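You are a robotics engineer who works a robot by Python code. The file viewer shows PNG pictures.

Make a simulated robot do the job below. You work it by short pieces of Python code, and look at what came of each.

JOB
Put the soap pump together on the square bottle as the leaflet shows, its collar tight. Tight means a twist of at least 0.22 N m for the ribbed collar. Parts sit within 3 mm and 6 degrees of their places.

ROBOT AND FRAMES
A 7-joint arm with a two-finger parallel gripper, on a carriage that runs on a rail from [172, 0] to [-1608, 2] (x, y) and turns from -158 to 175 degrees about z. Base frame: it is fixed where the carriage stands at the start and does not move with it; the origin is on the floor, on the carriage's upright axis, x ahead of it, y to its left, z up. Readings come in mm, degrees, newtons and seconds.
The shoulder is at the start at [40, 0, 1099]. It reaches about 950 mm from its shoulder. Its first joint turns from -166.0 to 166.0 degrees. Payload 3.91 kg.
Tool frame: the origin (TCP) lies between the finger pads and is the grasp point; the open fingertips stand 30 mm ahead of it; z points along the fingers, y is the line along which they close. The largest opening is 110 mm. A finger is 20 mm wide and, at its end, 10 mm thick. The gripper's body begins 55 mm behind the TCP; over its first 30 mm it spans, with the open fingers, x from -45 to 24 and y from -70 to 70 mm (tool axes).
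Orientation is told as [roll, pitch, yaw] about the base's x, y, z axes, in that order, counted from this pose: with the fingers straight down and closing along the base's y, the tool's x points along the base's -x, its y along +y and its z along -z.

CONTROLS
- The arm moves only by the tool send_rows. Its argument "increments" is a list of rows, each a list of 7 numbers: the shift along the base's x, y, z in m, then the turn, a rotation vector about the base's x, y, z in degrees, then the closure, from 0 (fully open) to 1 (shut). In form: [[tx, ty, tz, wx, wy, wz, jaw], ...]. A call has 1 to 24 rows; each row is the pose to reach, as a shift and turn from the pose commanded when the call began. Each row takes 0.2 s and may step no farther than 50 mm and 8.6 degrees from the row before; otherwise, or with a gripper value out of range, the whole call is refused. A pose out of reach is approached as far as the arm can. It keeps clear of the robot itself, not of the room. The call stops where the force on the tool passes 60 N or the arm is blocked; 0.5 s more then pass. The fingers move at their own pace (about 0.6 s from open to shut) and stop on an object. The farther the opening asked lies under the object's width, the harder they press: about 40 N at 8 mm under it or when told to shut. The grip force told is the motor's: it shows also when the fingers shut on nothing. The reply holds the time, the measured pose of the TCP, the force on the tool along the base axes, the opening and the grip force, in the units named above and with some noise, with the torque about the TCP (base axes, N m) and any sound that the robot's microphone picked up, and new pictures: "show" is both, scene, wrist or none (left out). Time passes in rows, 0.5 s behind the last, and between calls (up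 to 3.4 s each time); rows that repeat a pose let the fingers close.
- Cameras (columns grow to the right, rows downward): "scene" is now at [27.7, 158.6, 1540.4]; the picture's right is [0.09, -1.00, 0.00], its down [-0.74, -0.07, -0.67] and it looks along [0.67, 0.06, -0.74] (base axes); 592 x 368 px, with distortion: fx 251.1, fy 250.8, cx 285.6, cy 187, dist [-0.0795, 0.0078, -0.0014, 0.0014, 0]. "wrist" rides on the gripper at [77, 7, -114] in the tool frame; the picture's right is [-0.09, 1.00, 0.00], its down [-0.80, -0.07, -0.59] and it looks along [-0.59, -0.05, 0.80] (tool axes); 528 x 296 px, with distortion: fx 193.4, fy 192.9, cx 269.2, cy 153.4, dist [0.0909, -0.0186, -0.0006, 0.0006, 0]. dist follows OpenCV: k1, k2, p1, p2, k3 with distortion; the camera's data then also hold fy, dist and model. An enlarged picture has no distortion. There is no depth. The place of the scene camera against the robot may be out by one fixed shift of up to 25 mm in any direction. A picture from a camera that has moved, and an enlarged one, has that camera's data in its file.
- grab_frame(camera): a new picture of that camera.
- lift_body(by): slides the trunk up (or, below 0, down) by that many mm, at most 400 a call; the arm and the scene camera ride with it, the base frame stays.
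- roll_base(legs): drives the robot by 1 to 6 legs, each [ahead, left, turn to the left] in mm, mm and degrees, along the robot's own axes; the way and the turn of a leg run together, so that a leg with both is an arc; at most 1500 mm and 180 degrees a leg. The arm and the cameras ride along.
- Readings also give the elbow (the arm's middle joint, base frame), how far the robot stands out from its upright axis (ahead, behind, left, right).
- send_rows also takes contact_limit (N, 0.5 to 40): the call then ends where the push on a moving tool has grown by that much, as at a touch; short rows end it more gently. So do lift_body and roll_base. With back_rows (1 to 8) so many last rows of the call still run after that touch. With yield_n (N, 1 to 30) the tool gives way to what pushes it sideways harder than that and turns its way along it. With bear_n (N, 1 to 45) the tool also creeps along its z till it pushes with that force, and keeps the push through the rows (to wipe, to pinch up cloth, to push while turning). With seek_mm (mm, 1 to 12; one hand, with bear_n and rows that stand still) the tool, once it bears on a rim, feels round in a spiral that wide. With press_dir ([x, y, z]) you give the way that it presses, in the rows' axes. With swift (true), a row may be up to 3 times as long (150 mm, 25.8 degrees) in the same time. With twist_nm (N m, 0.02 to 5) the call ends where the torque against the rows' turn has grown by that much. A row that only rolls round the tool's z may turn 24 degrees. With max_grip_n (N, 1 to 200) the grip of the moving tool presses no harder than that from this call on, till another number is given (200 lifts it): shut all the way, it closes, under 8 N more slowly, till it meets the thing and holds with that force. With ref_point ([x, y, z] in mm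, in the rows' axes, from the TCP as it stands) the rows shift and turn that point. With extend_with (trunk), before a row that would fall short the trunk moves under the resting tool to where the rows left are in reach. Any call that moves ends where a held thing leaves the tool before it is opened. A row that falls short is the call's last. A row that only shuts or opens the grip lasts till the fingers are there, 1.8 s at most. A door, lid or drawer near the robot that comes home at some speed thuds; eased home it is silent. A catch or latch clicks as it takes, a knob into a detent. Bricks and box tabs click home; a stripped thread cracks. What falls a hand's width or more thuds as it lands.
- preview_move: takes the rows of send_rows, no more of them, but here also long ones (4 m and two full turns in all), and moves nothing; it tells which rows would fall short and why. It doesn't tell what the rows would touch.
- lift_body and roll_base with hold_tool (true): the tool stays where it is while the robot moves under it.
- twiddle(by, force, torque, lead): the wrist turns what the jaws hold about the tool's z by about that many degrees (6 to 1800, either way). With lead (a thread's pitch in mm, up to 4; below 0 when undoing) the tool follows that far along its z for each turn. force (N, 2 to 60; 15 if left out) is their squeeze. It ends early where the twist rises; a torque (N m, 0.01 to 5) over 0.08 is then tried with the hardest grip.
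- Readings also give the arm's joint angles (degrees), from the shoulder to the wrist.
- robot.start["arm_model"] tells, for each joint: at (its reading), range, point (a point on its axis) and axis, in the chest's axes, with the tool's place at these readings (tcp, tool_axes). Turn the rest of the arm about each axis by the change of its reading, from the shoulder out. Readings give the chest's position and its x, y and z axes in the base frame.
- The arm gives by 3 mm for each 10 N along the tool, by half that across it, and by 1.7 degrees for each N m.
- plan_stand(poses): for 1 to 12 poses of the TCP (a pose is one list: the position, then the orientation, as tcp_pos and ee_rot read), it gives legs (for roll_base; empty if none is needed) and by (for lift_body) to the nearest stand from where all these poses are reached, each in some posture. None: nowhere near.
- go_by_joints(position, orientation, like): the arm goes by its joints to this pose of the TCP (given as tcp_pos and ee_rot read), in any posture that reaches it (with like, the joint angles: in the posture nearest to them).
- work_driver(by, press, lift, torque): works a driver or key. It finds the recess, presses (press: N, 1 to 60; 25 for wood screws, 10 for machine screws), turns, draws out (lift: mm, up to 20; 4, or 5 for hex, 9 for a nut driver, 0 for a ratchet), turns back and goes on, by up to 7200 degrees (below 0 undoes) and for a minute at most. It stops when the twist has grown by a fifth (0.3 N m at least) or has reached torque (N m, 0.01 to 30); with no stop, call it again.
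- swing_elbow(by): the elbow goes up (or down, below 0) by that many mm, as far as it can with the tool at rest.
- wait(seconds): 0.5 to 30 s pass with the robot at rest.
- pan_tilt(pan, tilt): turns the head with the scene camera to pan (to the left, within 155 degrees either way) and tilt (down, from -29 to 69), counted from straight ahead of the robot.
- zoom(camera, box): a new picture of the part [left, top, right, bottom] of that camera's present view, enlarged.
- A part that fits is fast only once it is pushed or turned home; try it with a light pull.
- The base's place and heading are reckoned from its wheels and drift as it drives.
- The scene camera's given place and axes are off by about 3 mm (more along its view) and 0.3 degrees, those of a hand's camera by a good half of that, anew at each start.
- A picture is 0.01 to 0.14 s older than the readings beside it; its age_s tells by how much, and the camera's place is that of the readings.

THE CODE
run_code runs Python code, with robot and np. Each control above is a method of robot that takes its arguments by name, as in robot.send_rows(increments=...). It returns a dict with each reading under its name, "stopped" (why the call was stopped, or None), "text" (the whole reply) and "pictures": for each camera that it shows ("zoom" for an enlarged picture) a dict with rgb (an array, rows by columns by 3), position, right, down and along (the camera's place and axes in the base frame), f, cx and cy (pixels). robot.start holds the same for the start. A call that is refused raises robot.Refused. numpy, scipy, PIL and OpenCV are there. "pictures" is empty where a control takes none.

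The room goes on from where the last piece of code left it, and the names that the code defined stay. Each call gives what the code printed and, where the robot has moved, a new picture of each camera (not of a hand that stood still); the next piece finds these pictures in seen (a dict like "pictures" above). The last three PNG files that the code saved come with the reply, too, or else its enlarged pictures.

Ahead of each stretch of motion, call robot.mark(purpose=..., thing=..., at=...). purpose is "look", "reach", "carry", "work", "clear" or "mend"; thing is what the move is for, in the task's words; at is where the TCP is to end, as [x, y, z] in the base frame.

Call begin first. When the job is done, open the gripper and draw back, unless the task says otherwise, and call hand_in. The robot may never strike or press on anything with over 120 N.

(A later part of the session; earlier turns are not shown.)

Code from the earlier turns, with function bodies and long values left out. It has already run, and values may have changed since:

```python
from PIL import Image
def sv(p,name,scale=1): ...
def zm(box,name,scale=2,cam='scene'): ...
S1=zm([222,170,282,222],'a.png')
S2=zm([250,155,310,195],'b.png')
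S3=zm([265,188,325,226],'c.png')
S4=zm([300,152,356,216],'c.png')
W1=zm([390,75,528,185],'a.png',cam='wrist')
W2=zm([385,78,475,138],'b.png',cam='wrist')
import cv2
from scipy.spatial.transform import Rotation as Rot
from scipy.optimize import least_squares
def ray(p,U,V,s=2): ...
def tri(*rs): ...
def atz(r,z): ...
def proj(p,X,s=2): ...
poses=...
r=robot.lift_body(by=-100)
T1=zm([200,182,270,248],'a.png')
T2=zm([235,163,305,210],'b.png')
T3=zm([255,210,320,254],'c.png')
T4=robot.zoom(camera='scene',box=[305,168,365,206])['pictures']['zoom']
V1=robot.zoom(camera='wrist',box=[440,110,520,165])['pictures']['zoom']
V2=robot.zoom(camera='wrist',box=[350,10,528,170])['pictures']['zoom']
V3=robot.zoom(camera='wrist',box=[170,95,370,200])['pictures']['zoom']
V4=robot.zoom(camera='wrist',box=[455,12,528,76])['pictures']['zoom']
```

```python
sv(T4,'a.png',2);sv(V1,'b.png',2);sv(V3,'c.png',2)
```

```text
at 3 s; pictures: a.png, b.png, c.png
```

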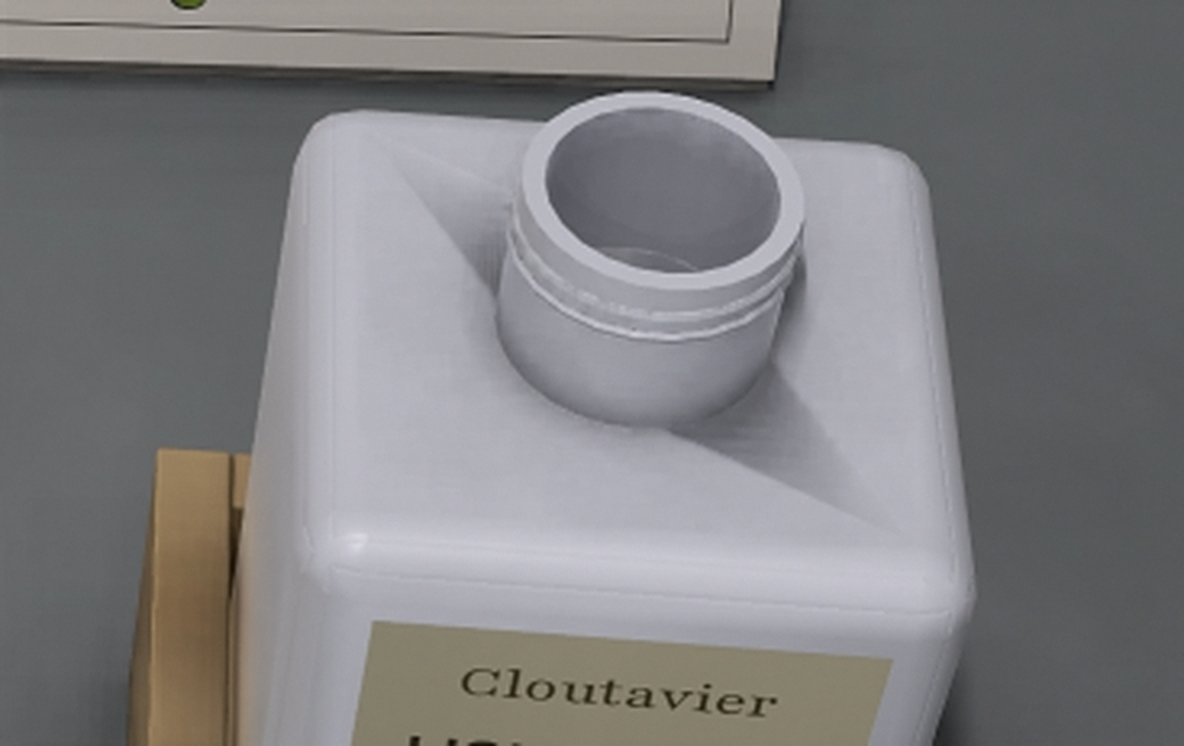

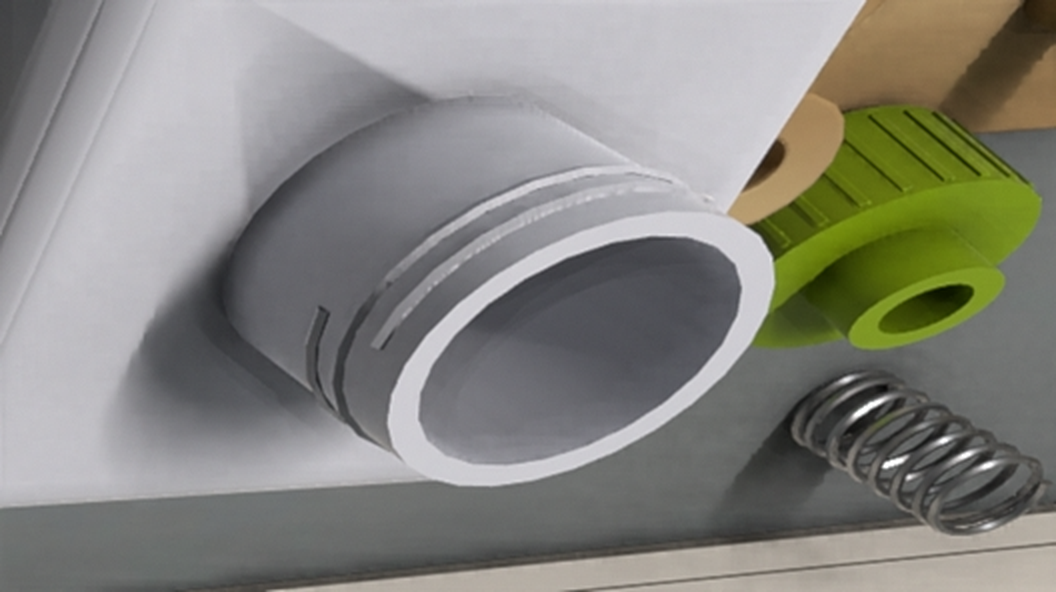

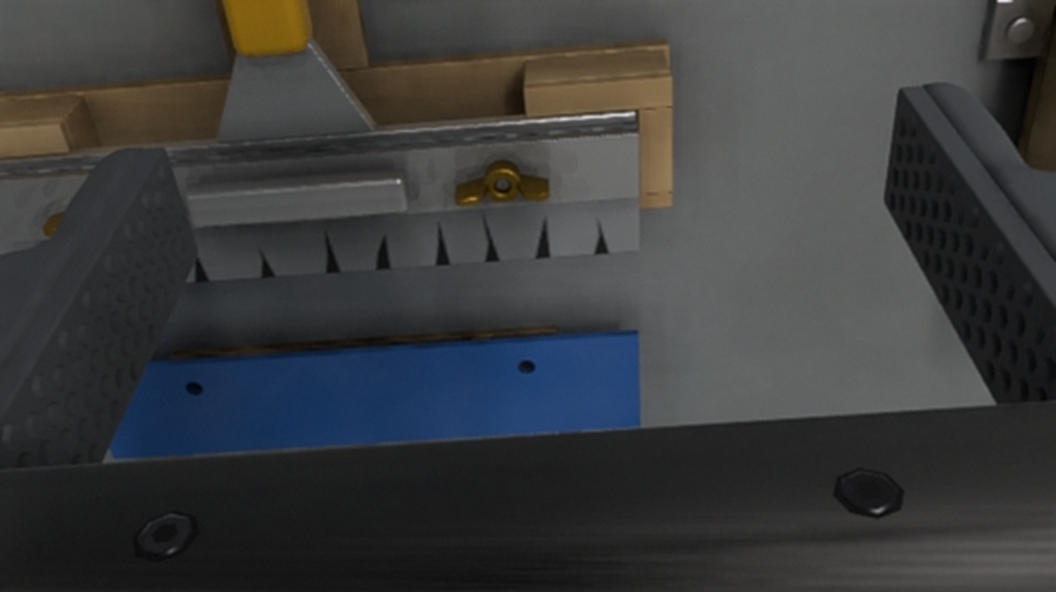

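```python
np.set_printoptions(precision=4,suppress=True,linewidth=150)
for p in (V1,V2,V3,V4): print(p['position'],p['right'],p['along'],p['f'],p['cx'],p['cy'])
for i in range(3):
    g=robot.grab_frame(camera='wrist'); print(g.keys() if i==0 else '', g['pictures']['wrist']['position'], g.get('tcp_pos'), g.get('time_s'))
R0=np.diag([-1.,1,-1])
def Rtool(e): return Rot.from_euler('xyz',e,degrees=True).as_matrix()@R0
Rt=Rtool(r['ee_rot']); tp=np.array(r['tcp_pos'])
print(r['tcp_pos'],r['ee_rot'])
print('cam in tool',Rt.T@(V3['position']-tp),Rt.T@V3['right'],Rt.T@V3['down'],Rt.T@V3['along'])
p=robot.start['pictures']['wrist'];Rt0=Rtool(robot.start['ee_rot']);print(Rt0.T@(p['position']-robot.start['tcp_pos']),Rt0.T@p['right'],Rt0.T@p['along'])
for q in ([10,55,30],[-10,55,30],[10,-55,30],[-10,-55,30]): print(q,proj(V3,tp+Rt@q))
```

```text
[ 506.2 -192.8 1182.7] [ 0.0859  0.9963 -0.0002] [ 0.5927 -0.0513 -0.8038] 1099.1 -846.3 233.1
[ 506.2 -192.8 1182.7] [ 0.0859  0.9963 -0.0002] [ 0.5927 -0.0513 -0.8038] 374.6 20.8 264.2
[ 506.2 -192.8 1182.7] [ 0.0859  0.9963 -0.0002] [ 0.5927 -0.0513 -0.8038] 522.0 262.1 163.5
[ 506.2 -192.8 1182.7] [ 0.0859  0.9963 -0.0002] [ 0.5927 -0.0513 -0.8038] 954.3 -737.9 643.5
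dict_keys(['stopped', 'text', 'taken', 'pictures']) [ 506.2 -192.8 1182.7] None None
 [ 506.2 -192.8 1182.7] None None
 [ 506.2 -192.8 1182.7] None None
[582.5, -198.3, 1068.7] [0.0, -0.1, 0.2]
cam in tool [  76.0813    5.7663 -114.133 ] [-0.0894  0.996   0.0004] [-0.8016 -0.0717 -0.5935] [-0.5911 -0.0534  0.8048]
[  76.6901    5.5358 -113.5098] [-0.0895  0.9959 -0.003 ] [-0.5919 -0.0507  0.8044]
[10, 55, 30] [[901.3386  80.2415]]
[-10, 55, 30] [[885.5919 199.9328]]
[10, -55, 30] [[164.854  141.4198]]
[-10, -55, 30] [[200.8288 252.7297]]
at 3 s; pictures: none, as the robot has not moved
```

```python
np.set_printoptions(precision=2,suppress=True,linewidth=150)
print('neck',*tri(ray(T4,663,190),ray(V1,580,350)))
print('neck S',*tri(ray(S4,623,131),ray(V1,580,350)))
print('collar',*tri(ray(T2,452,285),ray(V1,926,308)))
print('gasket',*tri(ray(T3,338,555),ray(W2,676,186)), *tri(ray(T3,338,555),ray(S3,274,558)))
print('peg',*tri(ray(T3,467,221),ray(W2,556,428)))
print('post',*tri(ray(T2,891,403),ray(W1,423,471)))
from scipy.interpolate import CubicSpline, PchipInterpolator
ST={'p':np.array(r['tcp_pos'],float),'R':Rtool(r['ee_rot']),'jaw':0.0,'last':r}
def jw(gap): return float(np.clip(1-gap/110,0,1))
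def plan(wps,Rg=None,jaw=None,vmax=42.,wmax=7.5,n=None,rspan=(0,1),jspan=(0,1),hold=0):
    P=np.array([ST['p']]+[np.array(w,float) for w in wps])
    if len(P)>2:   # Bezier with the middle points as controls
        from math import comb
        t=np.linspace(0,1,400)[:,None];N=len(P)-1
        Q=sum(comb(N,i)*t**i*(1-t)**(N-i)*P[i] for i in range(N+1))
    else: Q=np.linspace(P[0],P[1],400)
    s=np.r_[0,np.cumsum(np.linalg.norm(np.diff(Q,axis=0),axis=1))]+np.linspace(0,1e-6,400);L=s[-1]
    rv=np.zeros(3) if Rg is None else Rot.from_matrix(Rg@ST['R'].T).as_rotvec(degrees=True)
    j0=ST['jaw'];j1=j0 if jaw is None else jaw
    def prof(u,a=0.25):
        u=np.clip(u,0,1);v=1/(1-a)
        return np.where(u<a,v*u*u/(2*a),np.where(u>1-a,1-v*(1-u)**2/(2*a),v*(u-a/2)))
    if n is None:
        n=int(max(2,np.ceil(L/0.75/vmax),np.ceil(np.linalg.norm(rv)/0.75/wmax/(rspan[1]-rspan[0]))))
    u=np.arange(1,n+1)/n
    X=np.stack([np.interp(prof(u)*L,s,Q[:,k]) for k in range(3)],1)
    fr=prof((u-rspan[0])/(rspan[1]-rspan[0]));fj=np.clip((u-jspan[0])/(jspan[1]-jspan[0]),0,1)
    rows=[[*map(float,(X[i]-ST['p'])/1000),*map(float,rv*fr[i]),float(j0+(j1-j0)*fj[i])] for i in range(n)]
    return rows+[rows[-1]]*hold
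def brief(r):
    print({k:r.get(k) for k in ('stopped','time_s','tcp_pos','ee_rot','force','ft_torque','finger_gap','grip_force','joint angles','elbow')})
    ex=[l for l in r['text'].split('\n') if l.split(':')[0] not in ('time_s','tcp_pos','ee_rot','force','ft_torque','finger_gap','grip_force','joint angles','elbow','trunk travel left (down, up)','robot x, y, heading','stands out','chest position','chest axes','head pan, tilt')]
    if ex: print(ex)
def send(rows,**kw):
    r=robot.send_rows(increments=rows,**kw)
    if r['stopped'] is None and not any(k in kw for k in ('bear_n','yield_n','ref_point')):
        ST['p']=ST['p']+np.array(rows[-1][:3])*1000
        ST['R']=Rot.from_rotvec(rows[-1][3:6],degrees=True).as_matrix()@ST['R']
    else:
        ST['p']=np.array(r['tcp_pos'],float);ST['R']=Rtool(r['ee_rot'])
    ST['jaw']=rows[-1][6];ST['last']=r;brief(r);print('cmd',ST['p'])
    return r
rows=plan([[568,150,1075],[562,233,1020],[562,233,890]],Rg=R0,jaw=jw(62))
print(np.array(rows)*[1000,1000,1000,1,1,1,1]+[*ST['p'],0,0,0,0])
print(robot.preview_move(increments=rows)['text'])
```

```text
neck [670.2   61.47 964.62] [2.23 2.23]
neck S [670.93  62.29 963.79] [2.18 2.18]
collar [778.68 298.27 815.65] [2.96 2.96]
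gasket [565.77 233.25 777.  ] [2.86 2.86] [555.61 231.21 789.36] [0.18 0.18]
peg [628.21 216.66 791.68] [2.82 2.82]
post [720.87 197.52 851.98] [2.89 2.89]
[[ 582.3  -193.44 1068.78   -0.      0.     -0.      0.03]
 [ 581.69 -178.87 1068.99   -0.      0.     -0.01    0.05]
 [ 580.67 -154.59 1069.17   -0.      0.01   -0.02    0.08]
 [ 579.22 -120.59 1069.04   -0.      0.01   -0.03    0.1 ]
 [ 577.45  -79.62 1068.16   -0.      0.02   -0.05    0.13]
 [ 575.63  -38.39 1066.27   -0.      0.03   -0.06    0.15]
 [ 573.79    2.77 1063.09   -0.      0.04   -0.08    0.18]
 [ 571.9    43.75 1058.16   -0.      0.05   -0.09    0.21]
 [ 569.97   84.35 1050.78   -0.      0.05   -0.11    0.23]
 [ 568.02  124.12 1039.83   -0.      0.06   -0.12    0.26]
 [ 566.08  161.96 1023.46   -0.      0.07   -0.14    0.28]
 [ 564.29  195.11  999.1    -0.      0.08   -0.15    0.31]
 [ 562.92  218.66  965.79   -0.      0.09   -0.17    0.33]
 [ 562.26  229.11  933.51   -0.      0.09   -0.18    0.36]
 [ 562.05  232.32  909.43   -0.      0.1    -0.19    0.39]
 [ 562.    232.96  894.86   -0.      0.1    -0.2     0.41]
 [ 562.    233.    890.     -0.      0.1    -0.2     0.44]]
every row is in reach
at 3 s; pictures: scene, wrist
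```

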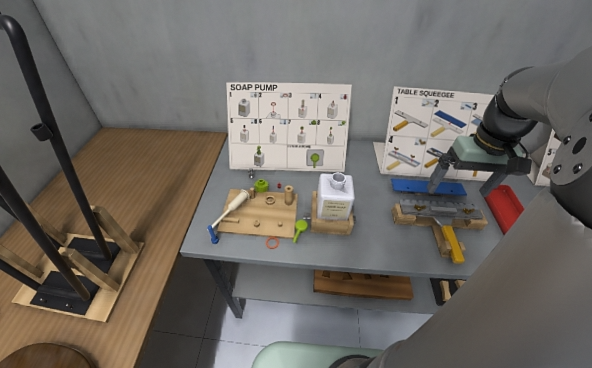

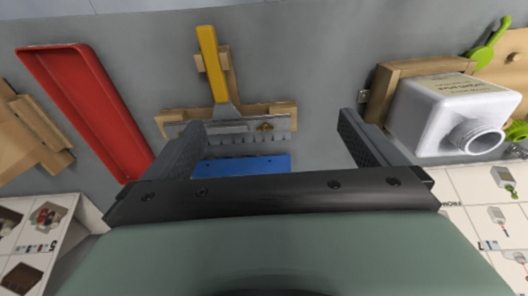

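```python
robot.mark(purpose='reach',thing='gasket ring',at=[562,233,890])
r=send(rows)
X0=robot.grab_frame(camera='wrist')['pictures']['wrist']
X1=zm([215,55,345,175],'a.png',cam='wrist')
X2=zm([130,100,260,180],'b.png',cam='wrist')
X3=zm([320,55,450,180],'c.png',cam='wrist')
rX=r
```

```text
{'stopped': None, 'time_s': 7.2, 'tcp_pos': [562.3, 233.9, 891.3], 'ee_rot': [-0.3, 0.0, -0.4], 'force': [-0.6, -0.2, -0.2], 'ft_torque': [-0.05, -0.01, -0.01], 'finger_gap': 61.9, 'grip_force': 0.0, 'joint angles': [-15.3, 20.7, 20.5, 119.9, -11.0, 41.4, 43.4], 'elbow': [362.9, 57.1, 1342.2]}
["joints allow a turn about the tool's z of: [190.0, -260.0]"]
cmd [562. 233. 890.]
at 7 s; pictures: scene, wrist, a.png, b.png, c.png
```

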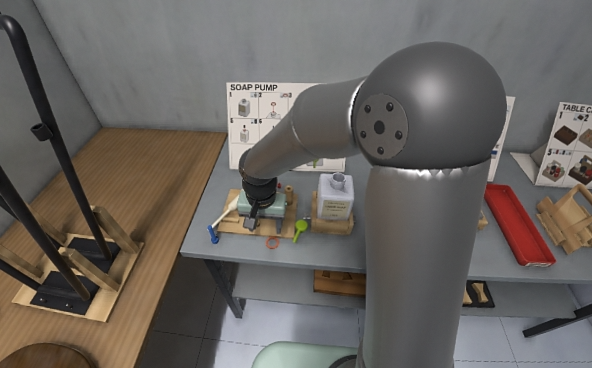

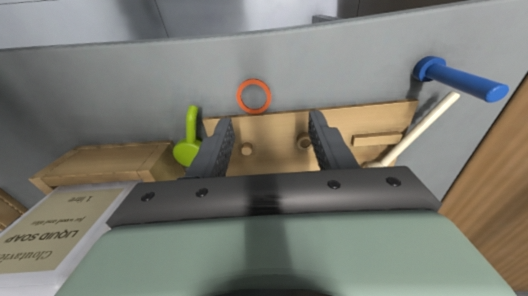

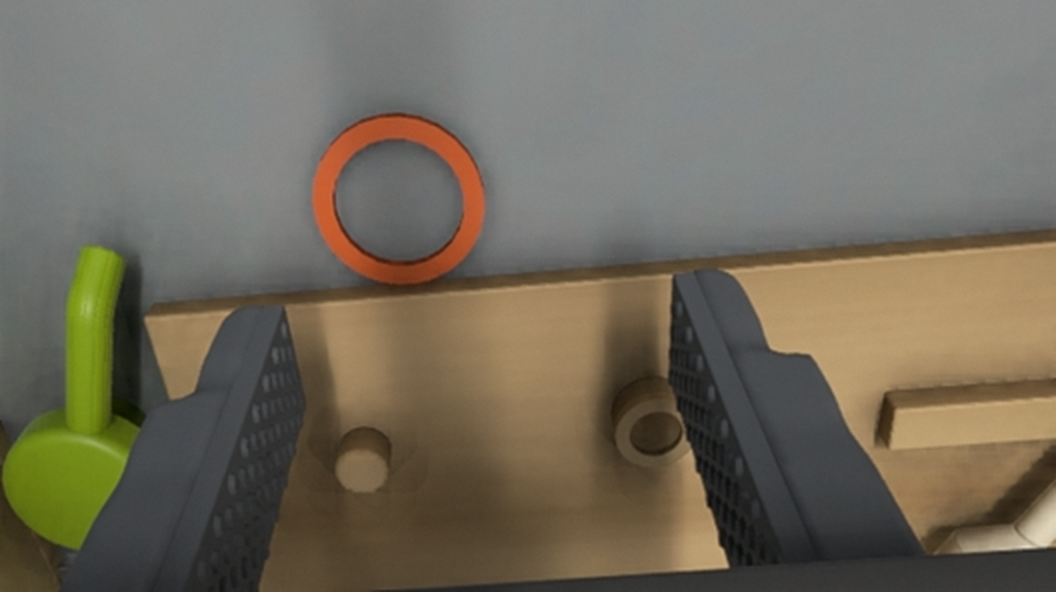

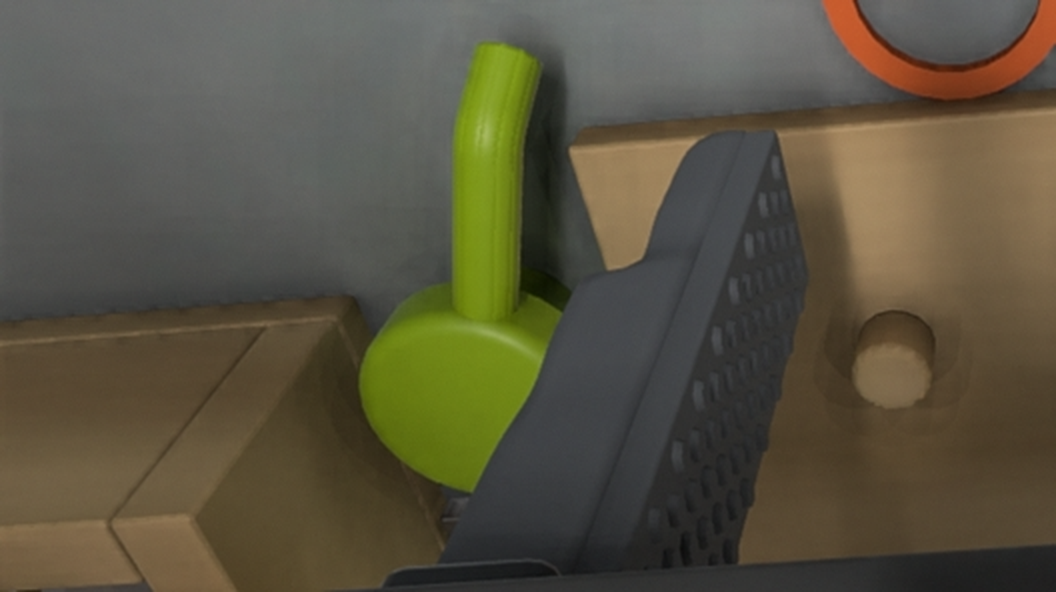

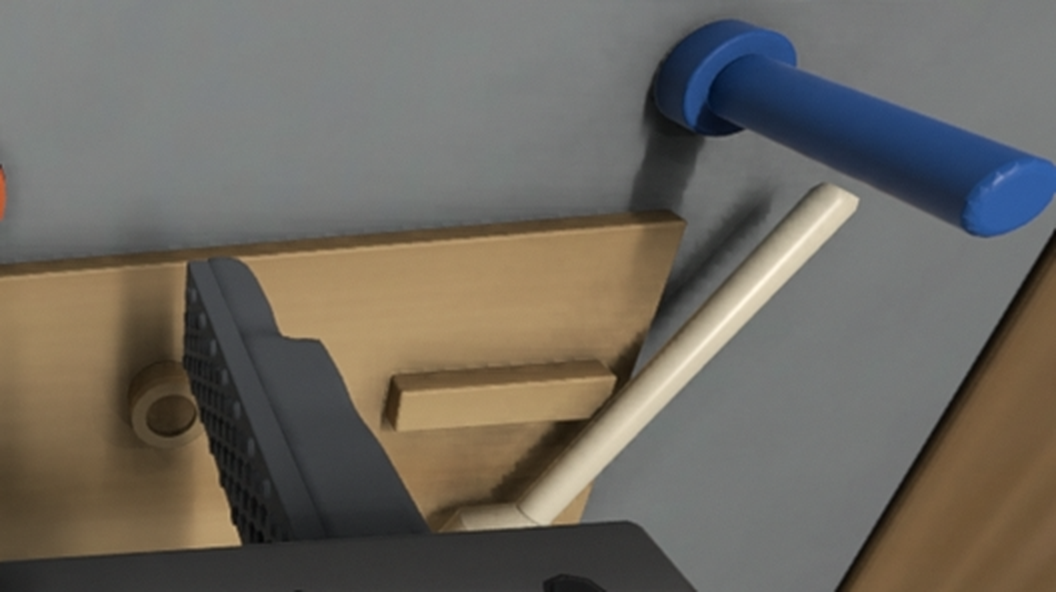

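```python
def camR(p): 
    M=np.stack([p['right'],p['down'],p['along']],1);u,_,vt=np.linalg.svd(M);return u@vt
MT=[]
def addmount(p,r):
    Rt=Rtool(r['ee_rot']);MT.append((Rt.T@(p['position']-r['tcp_pos']),Rt.T@camR(p)))
addmount(W1,robot.start);addmount(V1,{'tcp_pos':[582.5,-198.3,1068.7],'ee_rot':[0,-0.1,0.2]});addmount(X1,rX)
def mount(): return np.mean([m[0] for m in MT],0),Rot.from_matrix([m[1] for m in MT]).mean().as_matrix()
for m in MT: print(m[0],Rot.from_matrix(m[1]@mount()[1].T).as_rotvec(degrees=True))
# views: name -> (kind, epoch)
VIEW={'S':('scene',0),'W':('wrist',0),'T':('scene',1),'V':('wrist',1),'X':('wrist',1)}
OBS=[]
def ob(name,*a,sig=1.5):
    for v,p,U,V_ in a: OBS.append((name,v,p,U,V_,sig))
ob('gasket',('S',S3,274,557),('W',W2,677,187),('T',T3,338,554),('X',X1,399,200))
ob('peg',('S',S3,391,262),('W',W2,556,428),('T',T3,467,221),('X',X2,892,375))
ob('sring',('S',S1,792,444),('W',W2,839,389),('T',T3,72,212),('X',X1,654,432))
ob('cornerNL',('S',S1,336,541),('W',W1,888,133),('T',T1,393,550),('X',X3,686,220),sig=2)
ob('barFR',('S',S1,590,401),('T',T1,645,408),('X',X3,396,430),sig=2)
ob('holder',('S',S4,380,545),('T',T3,1007,195),('X',X2,193,513),('W',W2,293,489),sig=2)
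ob('pistontop',('S',S1,273,470),('T',T1,309,508),('X',X3,1012,198),sig=3)
ob('neck',('S',S4,623,131),('T',T4,663,190),('V',V1,583,348),sig=3)
ob('collar',('S',S2,383,258),('T',T2,452,285),('W',W1,523,498),('V',V1,926,308))
ob('post',('S',S2,811,351),('T',T2,891,403),('W',W1,423,471))
ob('lring',('S',S2,526,528),('T',T2,596,574),('W',W1,470,394))
ob('tpeg',('S',S2,252,368),('T',T2,308,410),('W',W1,624,439))
ob('springtop',('S',S2,216,104),('T',T2,289,115),('V',V1,988,497),('W',W1,560,556),sig=4)
ob('tip',('S',S1,240,530),('X',X3,843,192),('W',W1,981,123),('T',T1,292,546),sig=4)
ob('valvetop',('S',S2,658,294),('T',T2,738,319))
PAD=[(V3,110.1,1,1,900,89),(V3,110.1,-1,1,884,202),(V3,110.1,1,-1,165,149),(V3,110.1,-1,-1,197,258),
     (X1,61.9,1,1,673,277),(X1,61.9,-1,1,668,378),(X2,61.9,1,-1,776,132),(X2,61.9,-1,-1,807,285)]
def pin(p,pos,Rc,X):
    c=(np.atleast_2d(X)-pos)@Rc;uv=c[:,:2]/c[:,2:]*p['f']+[p['cx'],p['cy']];return (uv+0.5)*2-0.5
rv=lambda w:Rot.from_rotvec(w,degrees=True).as_matrix()
def corr(p,kind,G,vn=np.zeros(6),ep=None):
    pos=np.array(p['position'],float);Rc=camR(p)
    if kind=='wrist':
        pos=pos+Rc@G['wt'];Rc=Rc@rv(G['wr'])
    else:
        pos=pos+G['st'];Rc=Rc@rv(G['sr'])
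    pos=pos+vn[:3];Rc=rv(vn[3:])@Rc
    if ep==0: Rz=rv([0,0,G['od'][2]]);pos=Rz@pos+[G['od'][0],G['od'][1],0];Rc=Rz@Rc
    return pos,Rc
def BA(verbose=True):
    names=sorted({o[0] for o in OBS});vs=list(VIEW);mt,mR=mount()
    X0_=np.array([tri(*[ray(o[2],o[3],o[4]) for o in OBS if o[0]==n])[0] for n in names])
    def un(x):
        G={'wt':x[0:3],'wr':x[3:6],'st':x[6:9],'sr':x[9:12],'od':x[12:15],'pad':x[15:18]}
        return G,dict(zip(vs,x[18:18+6*len(vs)].reshape(-1,6))),dict(zip(names,x[18+6*len(vs):].reshape(-1,3)))
    def res(x):
        G,VN,P=un(x);o=[]
        for n,v,p,U,V_,sg in OBS:
            o.append((pin(p,*corr(p,VIEW[v][0],G,VN[v],VIEW[v][1]),P[n])[0]-[U,V_])/sg)
        for p,gap,sx,sy,U,V_ in PAD:
            o.append((pin(p,mt+mR@G['wt'],mR@rv(G['wr']),[sx*(10+G['pad'][0]),sy*(gap/2+G['pad'][1]),30+G['pad'][2]])[0]-[U,V_])/2)
        o+=[G['wt']/1.7,G['wr']/0.17,G['st']/15,G['sr']/0.3,G['od']/[3,2,0.2],G['pad']/[1,0.5,0.7]]
        for v in vs: o.append(VN[v]/[.3,.3,.3,.06,.06,.06])
        return np.concatenate(o)
    s=least_squares(res,np.r_[np.zeros(18+6*len(vs)),X0_.ravel()],loss='soft_l1',f_scale=2)
    G,VN,P=un(s.x);sd=np.sqrt(np.diag(np.linalg.inv(s.jac.T@s.jac)));Gs,_,Ps=un(sd)
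    if verbose:
        print('cost',s.cost,len(s.fun))
        for k in G: print(k,G[k],Gs[k])
        for v in vs: print(v,VN[v])
        for n in names: print(n,P[n],Ps[n])
        f=s.fun
        for i,o in enumerate(OBS):
            if np.abs(f[2*i:2*i+2]).max()>1.8: print('  res',o[0],o[1],f[2*i:2*i+2]*o[5])
        print('pad res',f[2*len(OBS):2*len(OBS)+2*len(PAD)]*2)
    return G,VN,P
G,VN,P=BA()
```

```text
[  76.69    5.54 -113.51] [-0.11 -0.07  0.04]
[  76.08    5.77 -114.13] [ 0.09 -0.01  0.03]
[  76.83    3.47 -114.32] [ 0.02  0.08 -0.08]
cost 17.678987016286527 168
wt [ 0.52 -0.1  -0.89] [0.34 0.57 1.08]
wr [ 0.11  0.13 -0.03] [0.15 0.11 0.08]
st [  7.48 -15.58  -2.52] [2.41 3.27 2.42]
sr [ 0.19 -0.06  0.  ] [0.18 0.23 0.12]
od [ 0.9  -0.62 -0.02] [1.1  1.23 0.09]
pad [-0.3   0.48  0.1 ] [0.14 0.28 0.66]
S [ 0.    0.01  0.01  0.01 -0.02  0.03]
W [ 0.01 -0.02  0.05  0.02 -0.02 -0.03]
T [ 0.   -0.01 -0.02 -0.01  0.01 -0.03]
V [-0.1   0.03 -0.04 -0.01  0.04  0.05]
X [ 0.09 -0.   -0.01 -0.01 -0.01  0.01]
barFR [621.62 323.47 816.71] [2.59 1.35 3.57]
collar [765.56 278.12 834.8 ] [1.45 0.8  1.63]
cornerNL [577.3  382.42 807.27] [1.12 1.08 1.9 ]
gasket [556.97 214.98 802.8 ] [0.79 0.49 1.46]
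holder [604.05 107.04 856.03] [0.75 0.62 1.22]
lring [705.98 240.42 815.55] [1.41 0.67 1.77]
neck [660.95  49.56 978.4 ] [0.82 0.86 1.3 ]
peg [616.6  198.98 816.88] [0.85 0.48 1.37]
pistontop [547.2  380.17 873.98] [0.94 1.16 1.59]
post [705.36 180.78 874.29] [1.25 0.61 1.56]
springtop [816.5  323.07 831.19] [1.92 1.29 1.94]
sring [611.69 268.58 817.08] [0.98 0.54 1.54]
tip [568.29 403.05 820.56] [1.33 1.51 2.2 ]
tpeg [715.37 298.07 849.07] [1.46 0.75 1.7 ]
valvetop [774.32 218.85 820.66] [6.72 1.08 6.93]
  res holder S [5.74 1.19]
pad res [-0.    0.25  0.71  2.04 -2.42  0.65  0.14 -1.3  -1.24 -1.7   0.15  2.3  -0.16  0.84  2.27 -2.75]
at 7 s; pictures: none, as the robot has not moved
```

```python
print(seen['wrist']['position'],X0['position'],X1['position'],X3['position'],seen['wrist']['age_s'],X0['age_s'])
print(seen['wrist']['right'],X1['right'])
from scipy.ndimage import map_coordinates, gaussian_filter
def circ(c,r,n=(0,0,1),a=None):
    n=np.array(n,float);n/=np.linalg.norm(n);e1=np.cross([0,1,0],n) if abs(n[1])<.9 else np.cross(n,[0,0,1]);e1/=np.linalg.norm(e1);e2=np.cross(n,e1)
    a=np.radians(np.arange(0,360,5) if a is None else np.asarray(a,float))
    return np.array(c)+r*(np.cos(a)[:,None]*e1+np.sin(a)[:,None]*e2)
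def cp(p,kind='wrist',vn=np.zeros(6),ep=None):
    pos,Rc=corr(p,kind,G,vn,ep);q=dict(p);q.update(position=pos,right=Rc[:,0],down=Rc[:,1],along=Rc[:,2]);return q
def overlay(p,curves,name,s=2,crop=None):
    im=np.array(Image.fromarray(p['rgb']).resize((p['rgb'].shape[1]*s,p['rgb'].shape[0]*s),Image.LANCZOS))
    cols=[(0,255,255),(255,0,255),(255,255,0),(0,255,0),(255,0,0),(0,0,255)]
    for i,c in enumerate(curves):
        for u,v in proj(p,c,s): cv2.circle(im,(int(round(u*16)),int(round(v*16))),16,cols[i%6],-1,cv2.LINE_AA,4)
    Image.fromarray(im).save(name)
X4=robot.zoom(camera='wrist',box=[220,72,290,120])['pictures']['zoom']
X5=robot.zoom(camera='wrist',box=[405,45,520,115])['pictures']['zoom']
sv(X5,'c.png',2)
g=P['gasket']
overlay(cp(X4,'wrist',VN['X']),[circ(g,18.2),circ(g,14)],'a.png')
overlay(cp(T4,'scene',VN['T']),[circ(P['neck'],18.2),circ(P['neck'],15)],'b.png')
```

```text
[ 485.5  238.5 1005.6] [ 485.5  238.5 1005.6] [ 485.5  238.5 1005.6] [ 485.5  238.5 1005.6] 0.038 0.038
[ 0.09  1.   -0.  ] [ 0.09  1.   -0.  ]
at 7 s; pictures: c.png, a.png, b.png
```

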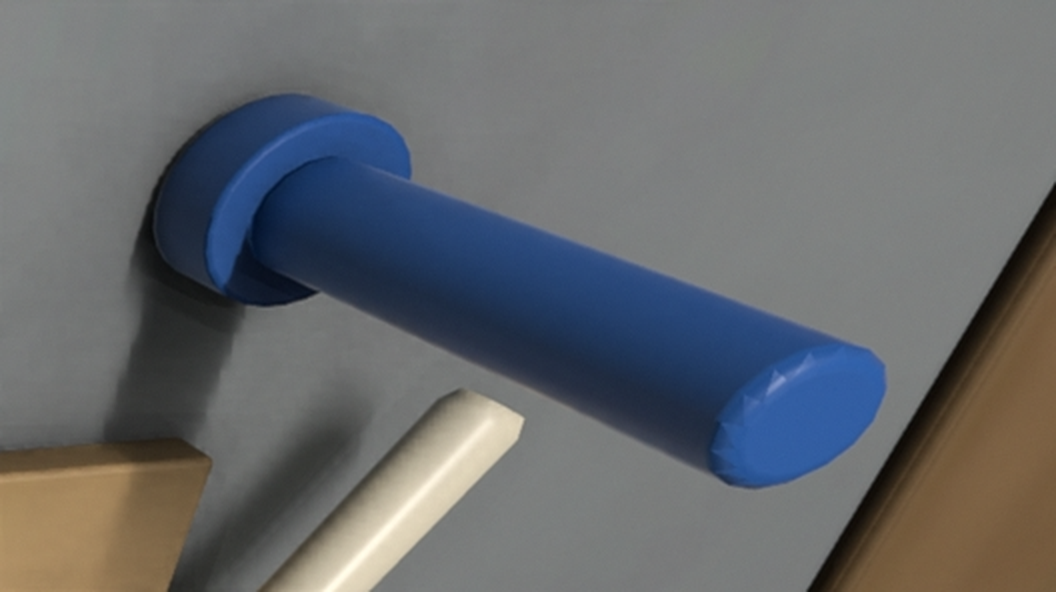

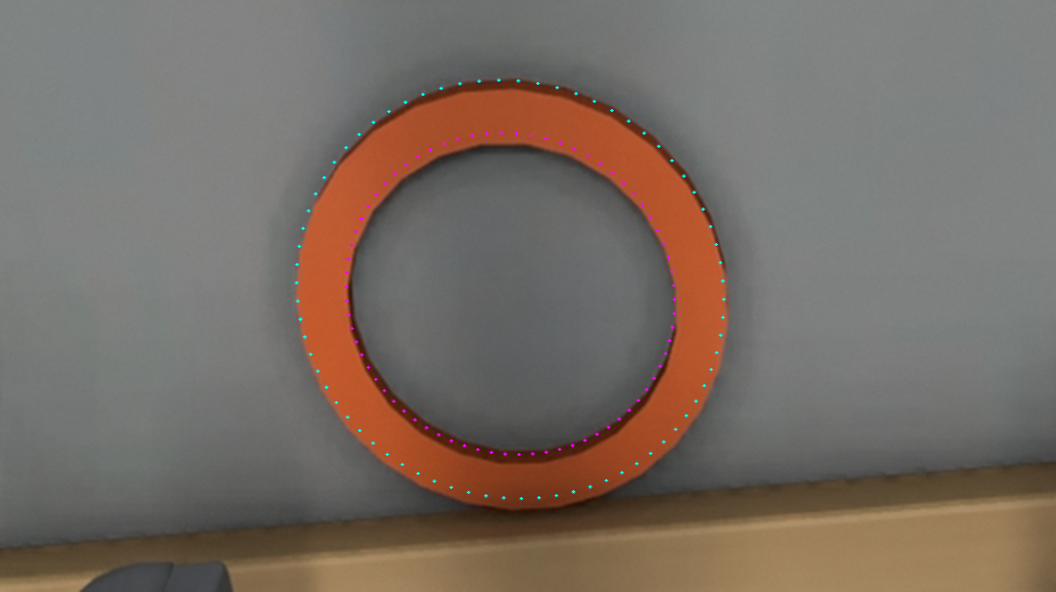

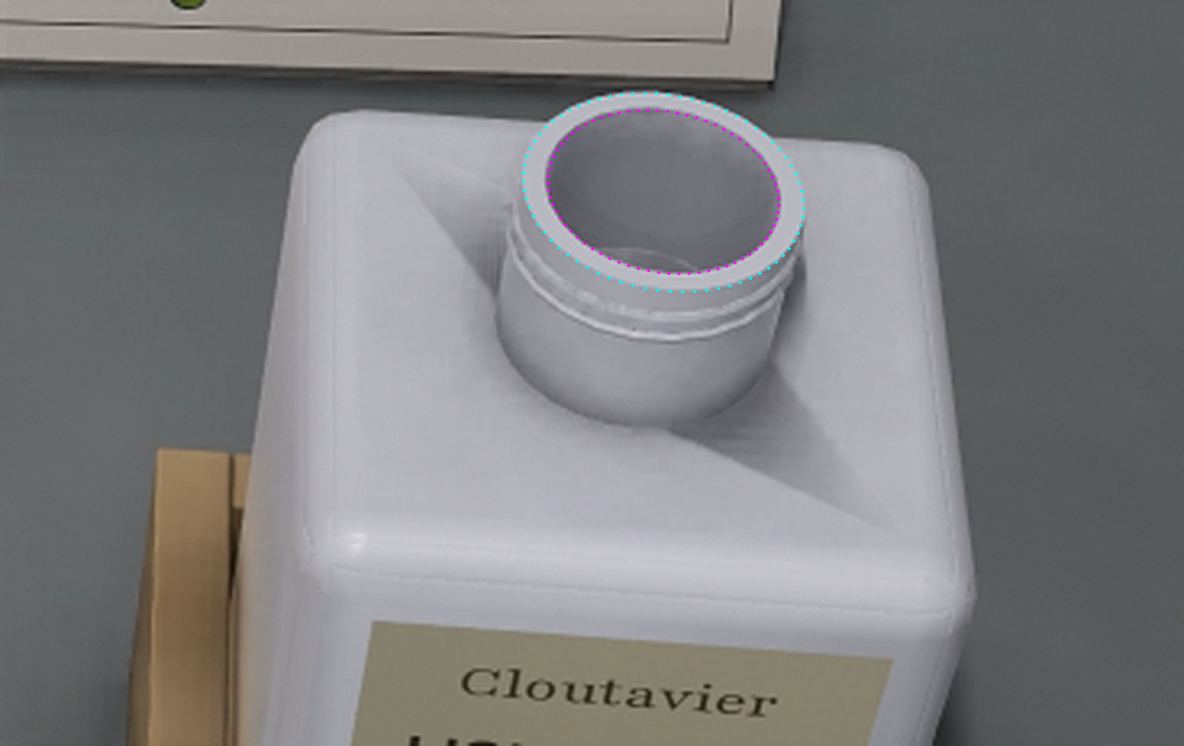

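```python
CH={'gray':lambda a:a.mean(2),'red':lambda a:a[...,0]-0.5*a[...,2],'green':lambda a:a[...,1]-0.3*a[...,2],'blue':lambda a:a[...,2]-a[...,0],'gb':lambda a:a[...,1]-a[...,2],'rb':lambda a:a[...,0]-a[...,2],'rg':lambda a:a[...,0]-a[...,1]}
def edges(p,pts3,out3,ch='gray',pol=0,w=6,sig=0.8):
    I=gaussian_filter(CH[ch](p['rgb'].astype(float)),sig)
    uv=proj(p,pts3,1);nn=proj(p,out3,1)-uv
    if len(uv)>2:
        t=np.gradient(uv,axis=0);nt=np.stack([t[:,1],-t[:,0]],1);sg=np.sign((nt*nn).sum(1));nn=nt*sg[:,None]
    nn/=np.linalg.norm(nn,axis=1)[:,None]+1e-9
    s=np.arange(-w,w+.01,.1);E=[];Wt=[]
    for u,n_ in zip(uv,nn):
        q=u+s[:,None]*n_
        if q[:,0].min()<0 or q[:,1].min()<0 or q[:,0].max()>I.shape[1]-1 or q[:,1].max()>I.shape[0]-1: continue
        g=np.gradient(gaussian_filter(map_coordinates(I,[q[:,1],q[:,0]],order=1),4))*10
        g=np.abs(g) if pol==0 else g*pol
        i=g.argmax()
        if 2<i<len(s)-3 and g[i]>1.0: E.append(q[i]);Wt.append(g[i])
    return np.array(E),np.array(Wt)
def back(p,uv,c,n=(0,0,1)):
    d=((uv[:,:1]-p['cx'])/p['f'])*p['right']+((uv[:,1:]-p['cy'])/p['f'])*p['down']+p['along'];n=np.array(n,float)
    return p['position']+d*(((np.array(c)-p['position'])@n)/(d@n))[:,None]
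def fitc(p,c,r,arcs=((0,360),),ch='gray',pol=0,w=8,n=(0,0,1),fixr=False,vb=True,step=3):
    c=np.array(c,float);n=np.array(n,float)/np.linalg.norm(n)
    e=circ([0,0,0],1,n,[0,90])
    for ww in (w,max(2.5,w/2),2.5):
        E=[edges(p,circ(c,r,n,np.arange(a,b,step)),circ(c,r+.1,n,np.arange(a,b,step)),ch,pol,ww)[0] for a,b in arcs]
        E=np.concatenate([x for x in E if len(x)]);Q=(back(p,E,c,n)-c)@e.T
        f=lambda x:np.linalg.norm(Q-x[:2],axis=1)-(r if fixr else x[2])
        s=least_squares(f,[0,0,r],loss='soft_l1',f_scale=0.08);c=c+s.x[:2]@e;r=r if fixr else s.x[2]
    if vb: print('  c',c,'r %.2f'%r,'n',len(E),'med res %.3f'%np.median(np.abs(s.fun)))
    return c,r
def setob(name,v,p,c,q,sig=0.7):
    global OBS
    OBS=[o for o in OBS if not(o[0]==name and o[1]==v)];U,V_=proj(q,c)[0];OBS.append((name,v,p,U,V_,sig))
def refit(name,v,p,r,sig=0.8,**kw):
    q=cp(p,VIEW[v][0],VN.get(v,np.zeros(6)),VIEW[v][1]);print(name,v,end='');c,rr=fitc(q,P[name],r,**kw);setob(name,v,p,c,q,sig);return c,rr
for v,p in (('S',S3),('W',W2),('T',T3),('X',X4)): refit('gasket',v,p,18.2,ch='red',pol=-1);refit('gasket',v,p,14,ch='red',pol=1)
for v,p in (('S',S4),('T',T4),('V',V1)): refit('neck',v,p,15,pol=1,w=6)
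for v,p in (('S',S2),('T',T2),('V',V1),('W',W1)): refit('collar',v,p,6.6,ch='green',pol=1,w=4)
for v,p in (('S',S2),('T',T2),('W',W1)): refit('post',v,p,5.2,pol=1,w=4)
for v,p in (('S',S2),('T',T2),('W',W1)): refit('lring',v,p,11.2,pol=1,w=3)
G,VN,P=BA()
```

```text
gasket S  c [557.49 215.09 802.8 ] r 18.32 n 120 med res 0.041
gasket S  c [557.49 215.09 802.8 ] r 13.97 n 120 med res 0.040
gasket W  c [557.79 214.97 802.8 ] r 18.48 n 120 med res 0.054
gasket W  c [557.77 214.97 802.8 ] r 13.94 n 120 med res 0.042
gasket T  c [557.39 215.17 802.8 ] r 18.33 n 120 med res 0.035
gasket T  c [557.39 215.17 802.8 ] r 13.99 n 120 med res 0.035
gasket X  c [557.86 215.04 802.8 ] r 18.36 n 120 med res 0.032
gasket X  c [557.86 215.03 802.8 ] r 14.01 n 120 med res 0.031
neck S  c [661.18  49.81 978.4 ] r 15.19 n 120 med res 0.061
neck T  c [661.22  49.6  978.4 ] r 15.24 n 120 med res 0.038
neck V  c [661.68  49.2  978.4 ] r 15.28 n 120 med res 0.038
collar S  c [765.55 278.03 834.8 ] r 5.55 n 120 med res 0.574
collar T  c [765.63 278.25 834.8 ] r 5.64 n 120 med res 0.525
collar V  c [765.89 278.14 834.8 ] r 5.64 n 120 med res 0.555
collar W  c [766.22 278.7  834.8 ] r 4.80 n 120 med res 0.609
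post S  c [705.2  180.71 874.29] r 5.10 n 120 med res 0.043
post T  c [705.51 180.93 874.29] r 5.10 n 120 med res 0.042
post W  c [705.93 180.26 874.29] r 4.72 n 120 med res 0.089
lring S  c [706.03 240.6  815.55] r 11.11 n 120 med res 0.054
lring T  c [706.26 240.77 815.55] r 11.12 n 120 med res 0.046
lring W  c [706.54 240.97 815.55] r 10.88 n 120 med res 0.119
cost 17.90698559495116 168
wt [ 0.69 -0.22 -0.9 ] [0.31 0.56 1.08]
wr [ 0.06  0.07 -0.01] [0.14 0.1  0.07]
st [  6.68 -16.28  -2.4 ] [2.   2.93 1.98]
sr [ 0.26 -0.09 -0.05] [0.15 0.21 0.1 ]
od [ 0.42 -1.1   0.  ] [0.97 1.09 0.08]
pad [-0.3   0.48  0.09] [0.14 0.28 0.66]
S [-0.05 -0.01  0.06  0.02 -0.03  0.03]
W [ 0.05 -0.02  0.05  0.02 -0.03 -0.04]
T [ 0.05  0.   -0.06 -0.02  0.02 -0.02]
V [-0.13  0.03 -0.05 -0.01  0.04  0.05]
X [ 0.07 -0.01  0.   -0.02 -0.01  0.  ]
barFR [621.77 323.34 816.69] [2.55 1.3  3.5 ]
collar [766.62 278.27 834.36] [1.25 0.76 1.5 ]
cornerNL [577.69 382.53 806.68] [1.06 0.98 1.77]
gasket [558.13 214.86 802.06] [0.71 0.42 1.32]
holder [604.35 106.62 855.86] [0.72 0.56 1.2 ]
lring [706.96 240.62 815.16] [1.1  0.61 1.49]
neck [661.96  49.18 978.25] [0.69 0.69 1.2 ]
peg [617.07 198.72 816.49] [0.81 0.46 1.31]
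pistontop [547.22 380.04 873.92] [0.91 1.03 1.5 ]
post [707.04 180.71 873.1 ] [0.96 0.54 1.35]
springtop [817.52 323.34 830.71] [1.73 1.28 1.83]
sring [612.22 268.46 816.54] [0.9  0.51 1.44]
tip [568.61 403.17 820.04] [1.27 1.41 2.08]
tpeg [716.27 298.18 848.51] [1.32 0.72 1.62]
valvetop [774.57 218.75 821.08] [6.37 1.05 6.55]
  res holder S [5.72 1.74]
pad res [ 0.    0.06  0.78  1.88 -2.41  0.8   0.27 -1.21 -1.33 -1.8   0.14  2.21 -0.25  0.96  2.33 -2.7 ]
at 7 s; pictures: none, as the robot has not moved
```

```python
robot.mark(purpose='reach',thing='gasket ring',at=[558,215,830])
r=send(plan([[558.1,215,875],[558.1,215,835]],jaw=jw(48),vmax=20))
Y1=zm([225,85,325,150],'a.png',cam='wrist');addmount(Y1,r);print(MT[-1][0],Y1['position'])
VIEW['Y']=('wrist',1)
refit('gasket','Y',Y1,18.3,ch='red',pol=-1,w=14);refit('gasket','Y',Y1,14,ch='red',pol=1,w=14)
```

```text
{'stopped': None, 'time_s': 8.4, 'tcp_pos': [558.7, 213.1, 832.7], 'ee_rot': [-0.3, 0.1, -0.3], 'force': [-0.6, -0.1, 0.0], 'ft_torque': [0.03, -0.01, 0.0], 'finger_gap': 47.9, 'grip_force': 0.0, 'joint angles': [-15.9, 25.9, 17.5, 124.0, -14.4, 32.2, 44.4], 'elbow': [396.4, 63.2, 1324.9]}
["joints allow a turn about the tool's z of: [200.0, -260.0]"]
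cmd [558.1 215.  835. ]
[  77.14    5.48 -117.3 ] [481.8 219.6 950.1]
gasket Y  c [557.85 215.81 802.06] r 18.48 n 120 med res 0.022
gasket Y  c [557.85 215.81 802.06] r 14.11 n 120 med res 0.030
at 8 s; pictures: scene, wrist, a.png
```

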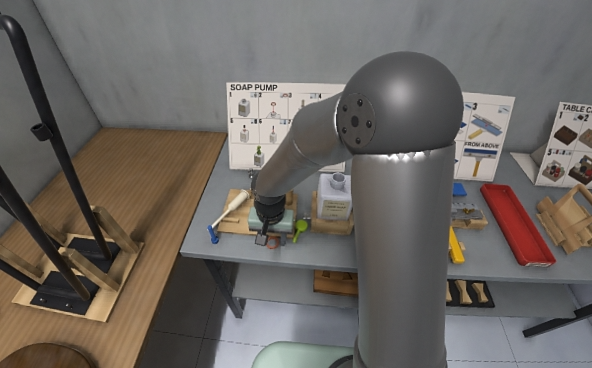

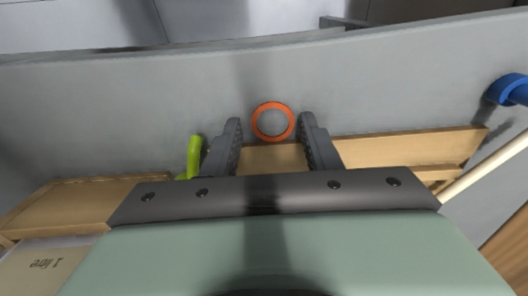

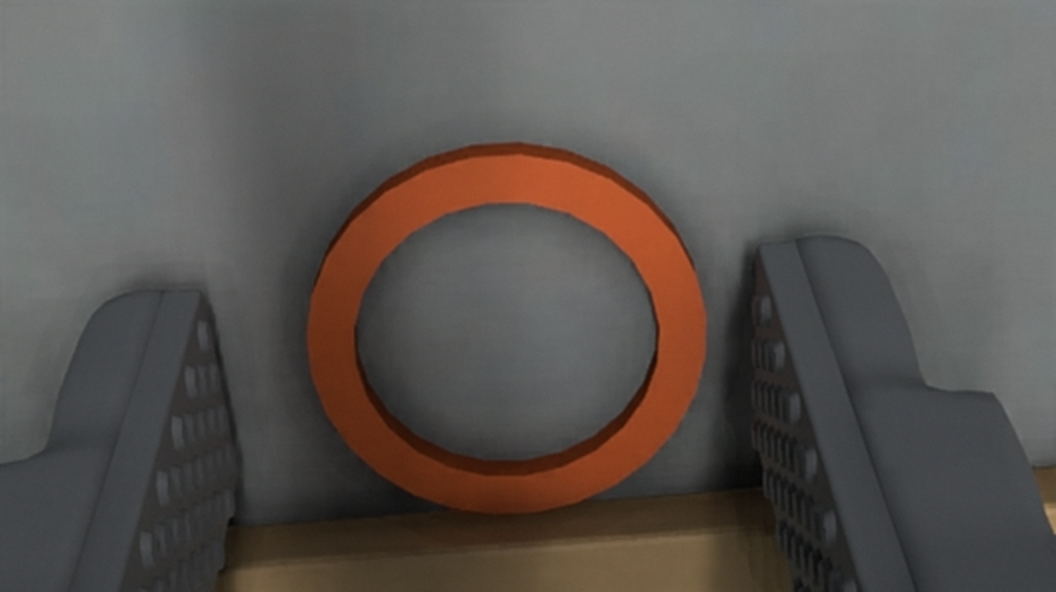

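```python
PAD+=[(Y1,47.9,1,1,758,245),(Y1,47.9,-1,1,757,458),(Y1,47.9,1,-1,203,291),(Y1,47.9,-1,-1,241,498)]
PAD=PAD[:8]
MTfix=(np.array([76.6,5.6,-114.0]),mount()[1])
def mount(): return MTfix
G,VN,P=BA()
def tp_(p):   # picture with the camera in the tool frame
    mt,mR=mount();Rc=mR@rv(G['wr']);q=dict(p);q.update(position=mt+mR@G['wt'],right=Rc[:,0],down=Rc[:,1],along=Rc[:,2]);return q
def toolpose(p):
    mt,mR=mount();Rt=camR(p)@mR.T;return p['position']-Rt@mt,Rt
def scale_to(q,c,r,rtrue): return q['position']+(c-q['position'])*rtrue/r
q=tp_(Y1);tpos,Rt=toolpose(Y1);print('tool',tpos,Rot.from_matrix(Rt@R0.T).as_euler('xyz',degrees=True))
nz=Rt.T@[0,0,1.]
c,rr=fitc(q,Rt.T@(P['gasket']-tpos),18.3,ch='red',pol=-1,w=14,n=nz);print('gasket in tool',scale_to(q,c,rr,18.33))
pads=np.array([[sx*9.7,sy*(47.9/2+.48),30.1] for sx in(1,-1) for sy in (1,-1)])
overlay(q,[circ(c,rr,nz),pads],'a.png')
```

```text
cost 19.505822069469897 176
wt [-0.18 -0.01 -0.82] [0.3  0.55 1.08]
wr [0.09 0.11 0.  ] [0.14 0.09 0.07]
st [  6.58 -16.42  -2.08] [2.01 2.91 1.96]
sr [ 0.25 -0.08 -0.04] [0.15 0.21 0.1 ]
od [ 0.37 -1.07 -0.  ] [0.97 1.09 0.08]
pad [-0.3   0.49  0.1 ] [0.14 0.28 0.66]
S [-0.05 -0.01  0.06  0.03 -0.03  0.03]
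W [ 0.05 -0.02  0.05  0.02 -0.03 -0.04]
T [ 0.05  0.   -0.06 -0.02  0.02 -0.02]
V [-0.14  0.03 -0.06 -0.01  0.04  0.05]
X [ 0.01  0.29 -0.03  0.02  0.    0.02]
Y [ 0.07 -0.31  0.05 -0.03 -0.01 -0.01]
barFR [621.71 323.1  816.73] [2.52 1.27 3.46]
collar [766.62 277.99 834.36] [1.25 0.72 1.47]
cornerNL [577.57 382.29 806.83] [1.03 0.95 1.74]
gasket [558.08 214.62 802.04] [0.67 0.32 1.3 ]
holder [604.39 106.33 855.68] [0.7  0.49 1.18]
lring [706.94 240.35 815.14] [1.09 0.56 1.46]
neck [662.14  48.81 978.09] [0.68 0.65 1.19]
peg [617.06 198.46 816.41] [0.79 0.37 1.29]
pistontop [547.23 379.88 873.92] [0.89 0.99 1.49]
post [707.11 180.43 873.  ] [0.96 0.48 1.32]
springtop [817.5  323.04 830.75] [1.74 1.26 1.79]
sring [612.16 268.21 816.55] [0.89 0.45 1.42]
tip [568.5  402.93 820.19] [1.25 1.39 2.05]
tpeg [716.25 297.92 848.53] [1.31 0.69 1.59]
valvetop [774.59 218.45 821.03] [6.36 1.02 6.55]
  res holder S [5.71 1.84]
pad res [-0.07  0.08  0.68  1.87 -2.44  0.79  0.16 -1.17 -1.26 -1.8   0.16  2.2  -0.2   0.95  2.28 -2.66]
tool [558.11 213.21 835.95] [-0.24  0.13 -0.24]
  c [ 0.1   1.98 33.9 ] r 18.49 n 120 med res 0.035
gasket in tool [ 0.76  2.01 32.62]
at 8 s; pictures: a.png
```

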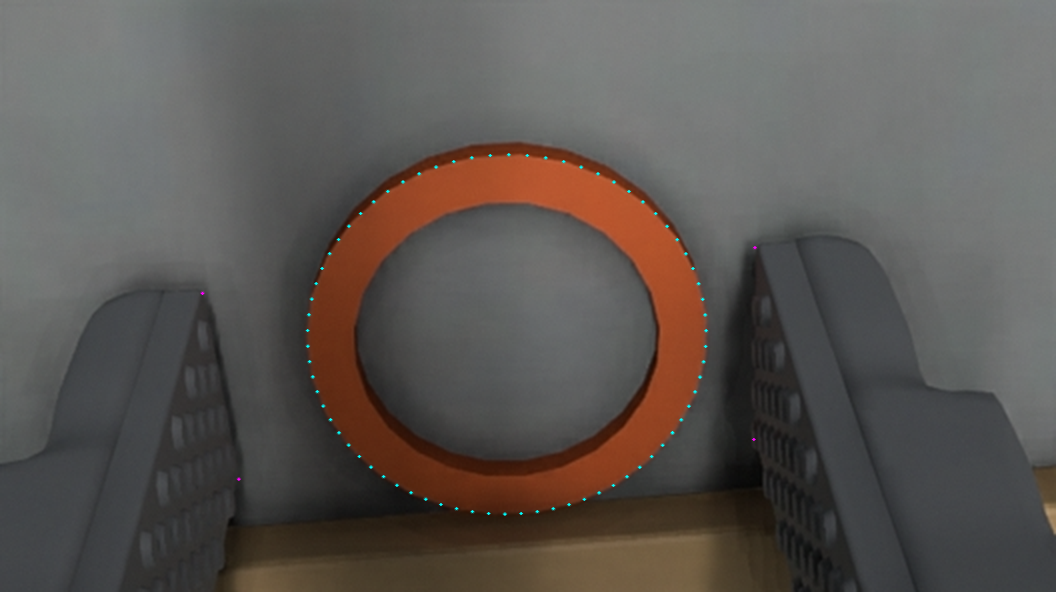

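```python
j=ST['jaw']
rows=[[-0.0002*min(i,2),0.0009*min(i,2),-d/1000,0,0,0,j] for i,d in enumerate([1.5,3,4,5,6,7,8,9],1)]
r=send(rows,contact_limit=2.5,show='wrist');print(r['pictures']['wrist']['position'],toolpose(r['pictures']['wrist'])[0])
Z1=zm([225,85,325,150],'a.png',cam='wrist');print(Z1['position'],toolpose(Z1)[0])
q=tp_(Z1);tpos,Rt=toolpose(Z1);nz=Rt.T@[0,0,1.]
c,rr=fitc(q,Rt.T@(P['gasket']-tpos),18.3,ch='red',pol=-1,w=14,n=nz);print('gasket in tool',scale_to(q,c,rr,18.33))
```

```text
{'stopped': "stopped in row 6: the force on the tool changed by as much as was asked; the commanded pose now lies on the row's line, as far along as the tool got", 'time_s': 10.2, 'tcp_pos': [557.7, 214.8, 829.6], 'ee_rot': [-0.3, 0.1, -0.4], 'force': [-0.7, -0.3, 0.5], 'ft_torque': [0.0, 0.0, -0.01], 'finger_gap': 47.9, 'grip_force': 0.0, 'joint angles': [-16.5, 26.4, 17.2, 124.1, -14.7, 31.6, 45.1], 'elbow': [396.3, 70.5, 1325.8]}
["joints allow a turn about the tool's z of: [200.0, -260.0]", "stopped in row 6: the force on the tool changed by as much as was asked; the commanded pose now lies on the row's line, as far along as the tool got"]
cmd [557.7 214.8 829.6]
[480.9 222.5 945.3] [557.24 215.9  831.18]
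[480.9 222.5 945.3] [557.24 215.9  831.18]
  c [-1.09 -0.25 29.14] r 18.41 n 120 med res 0.036
gasket in tool [-0.76 -0.22 28.53]
at 10 s; pictures: scene, wrist, a.png
```

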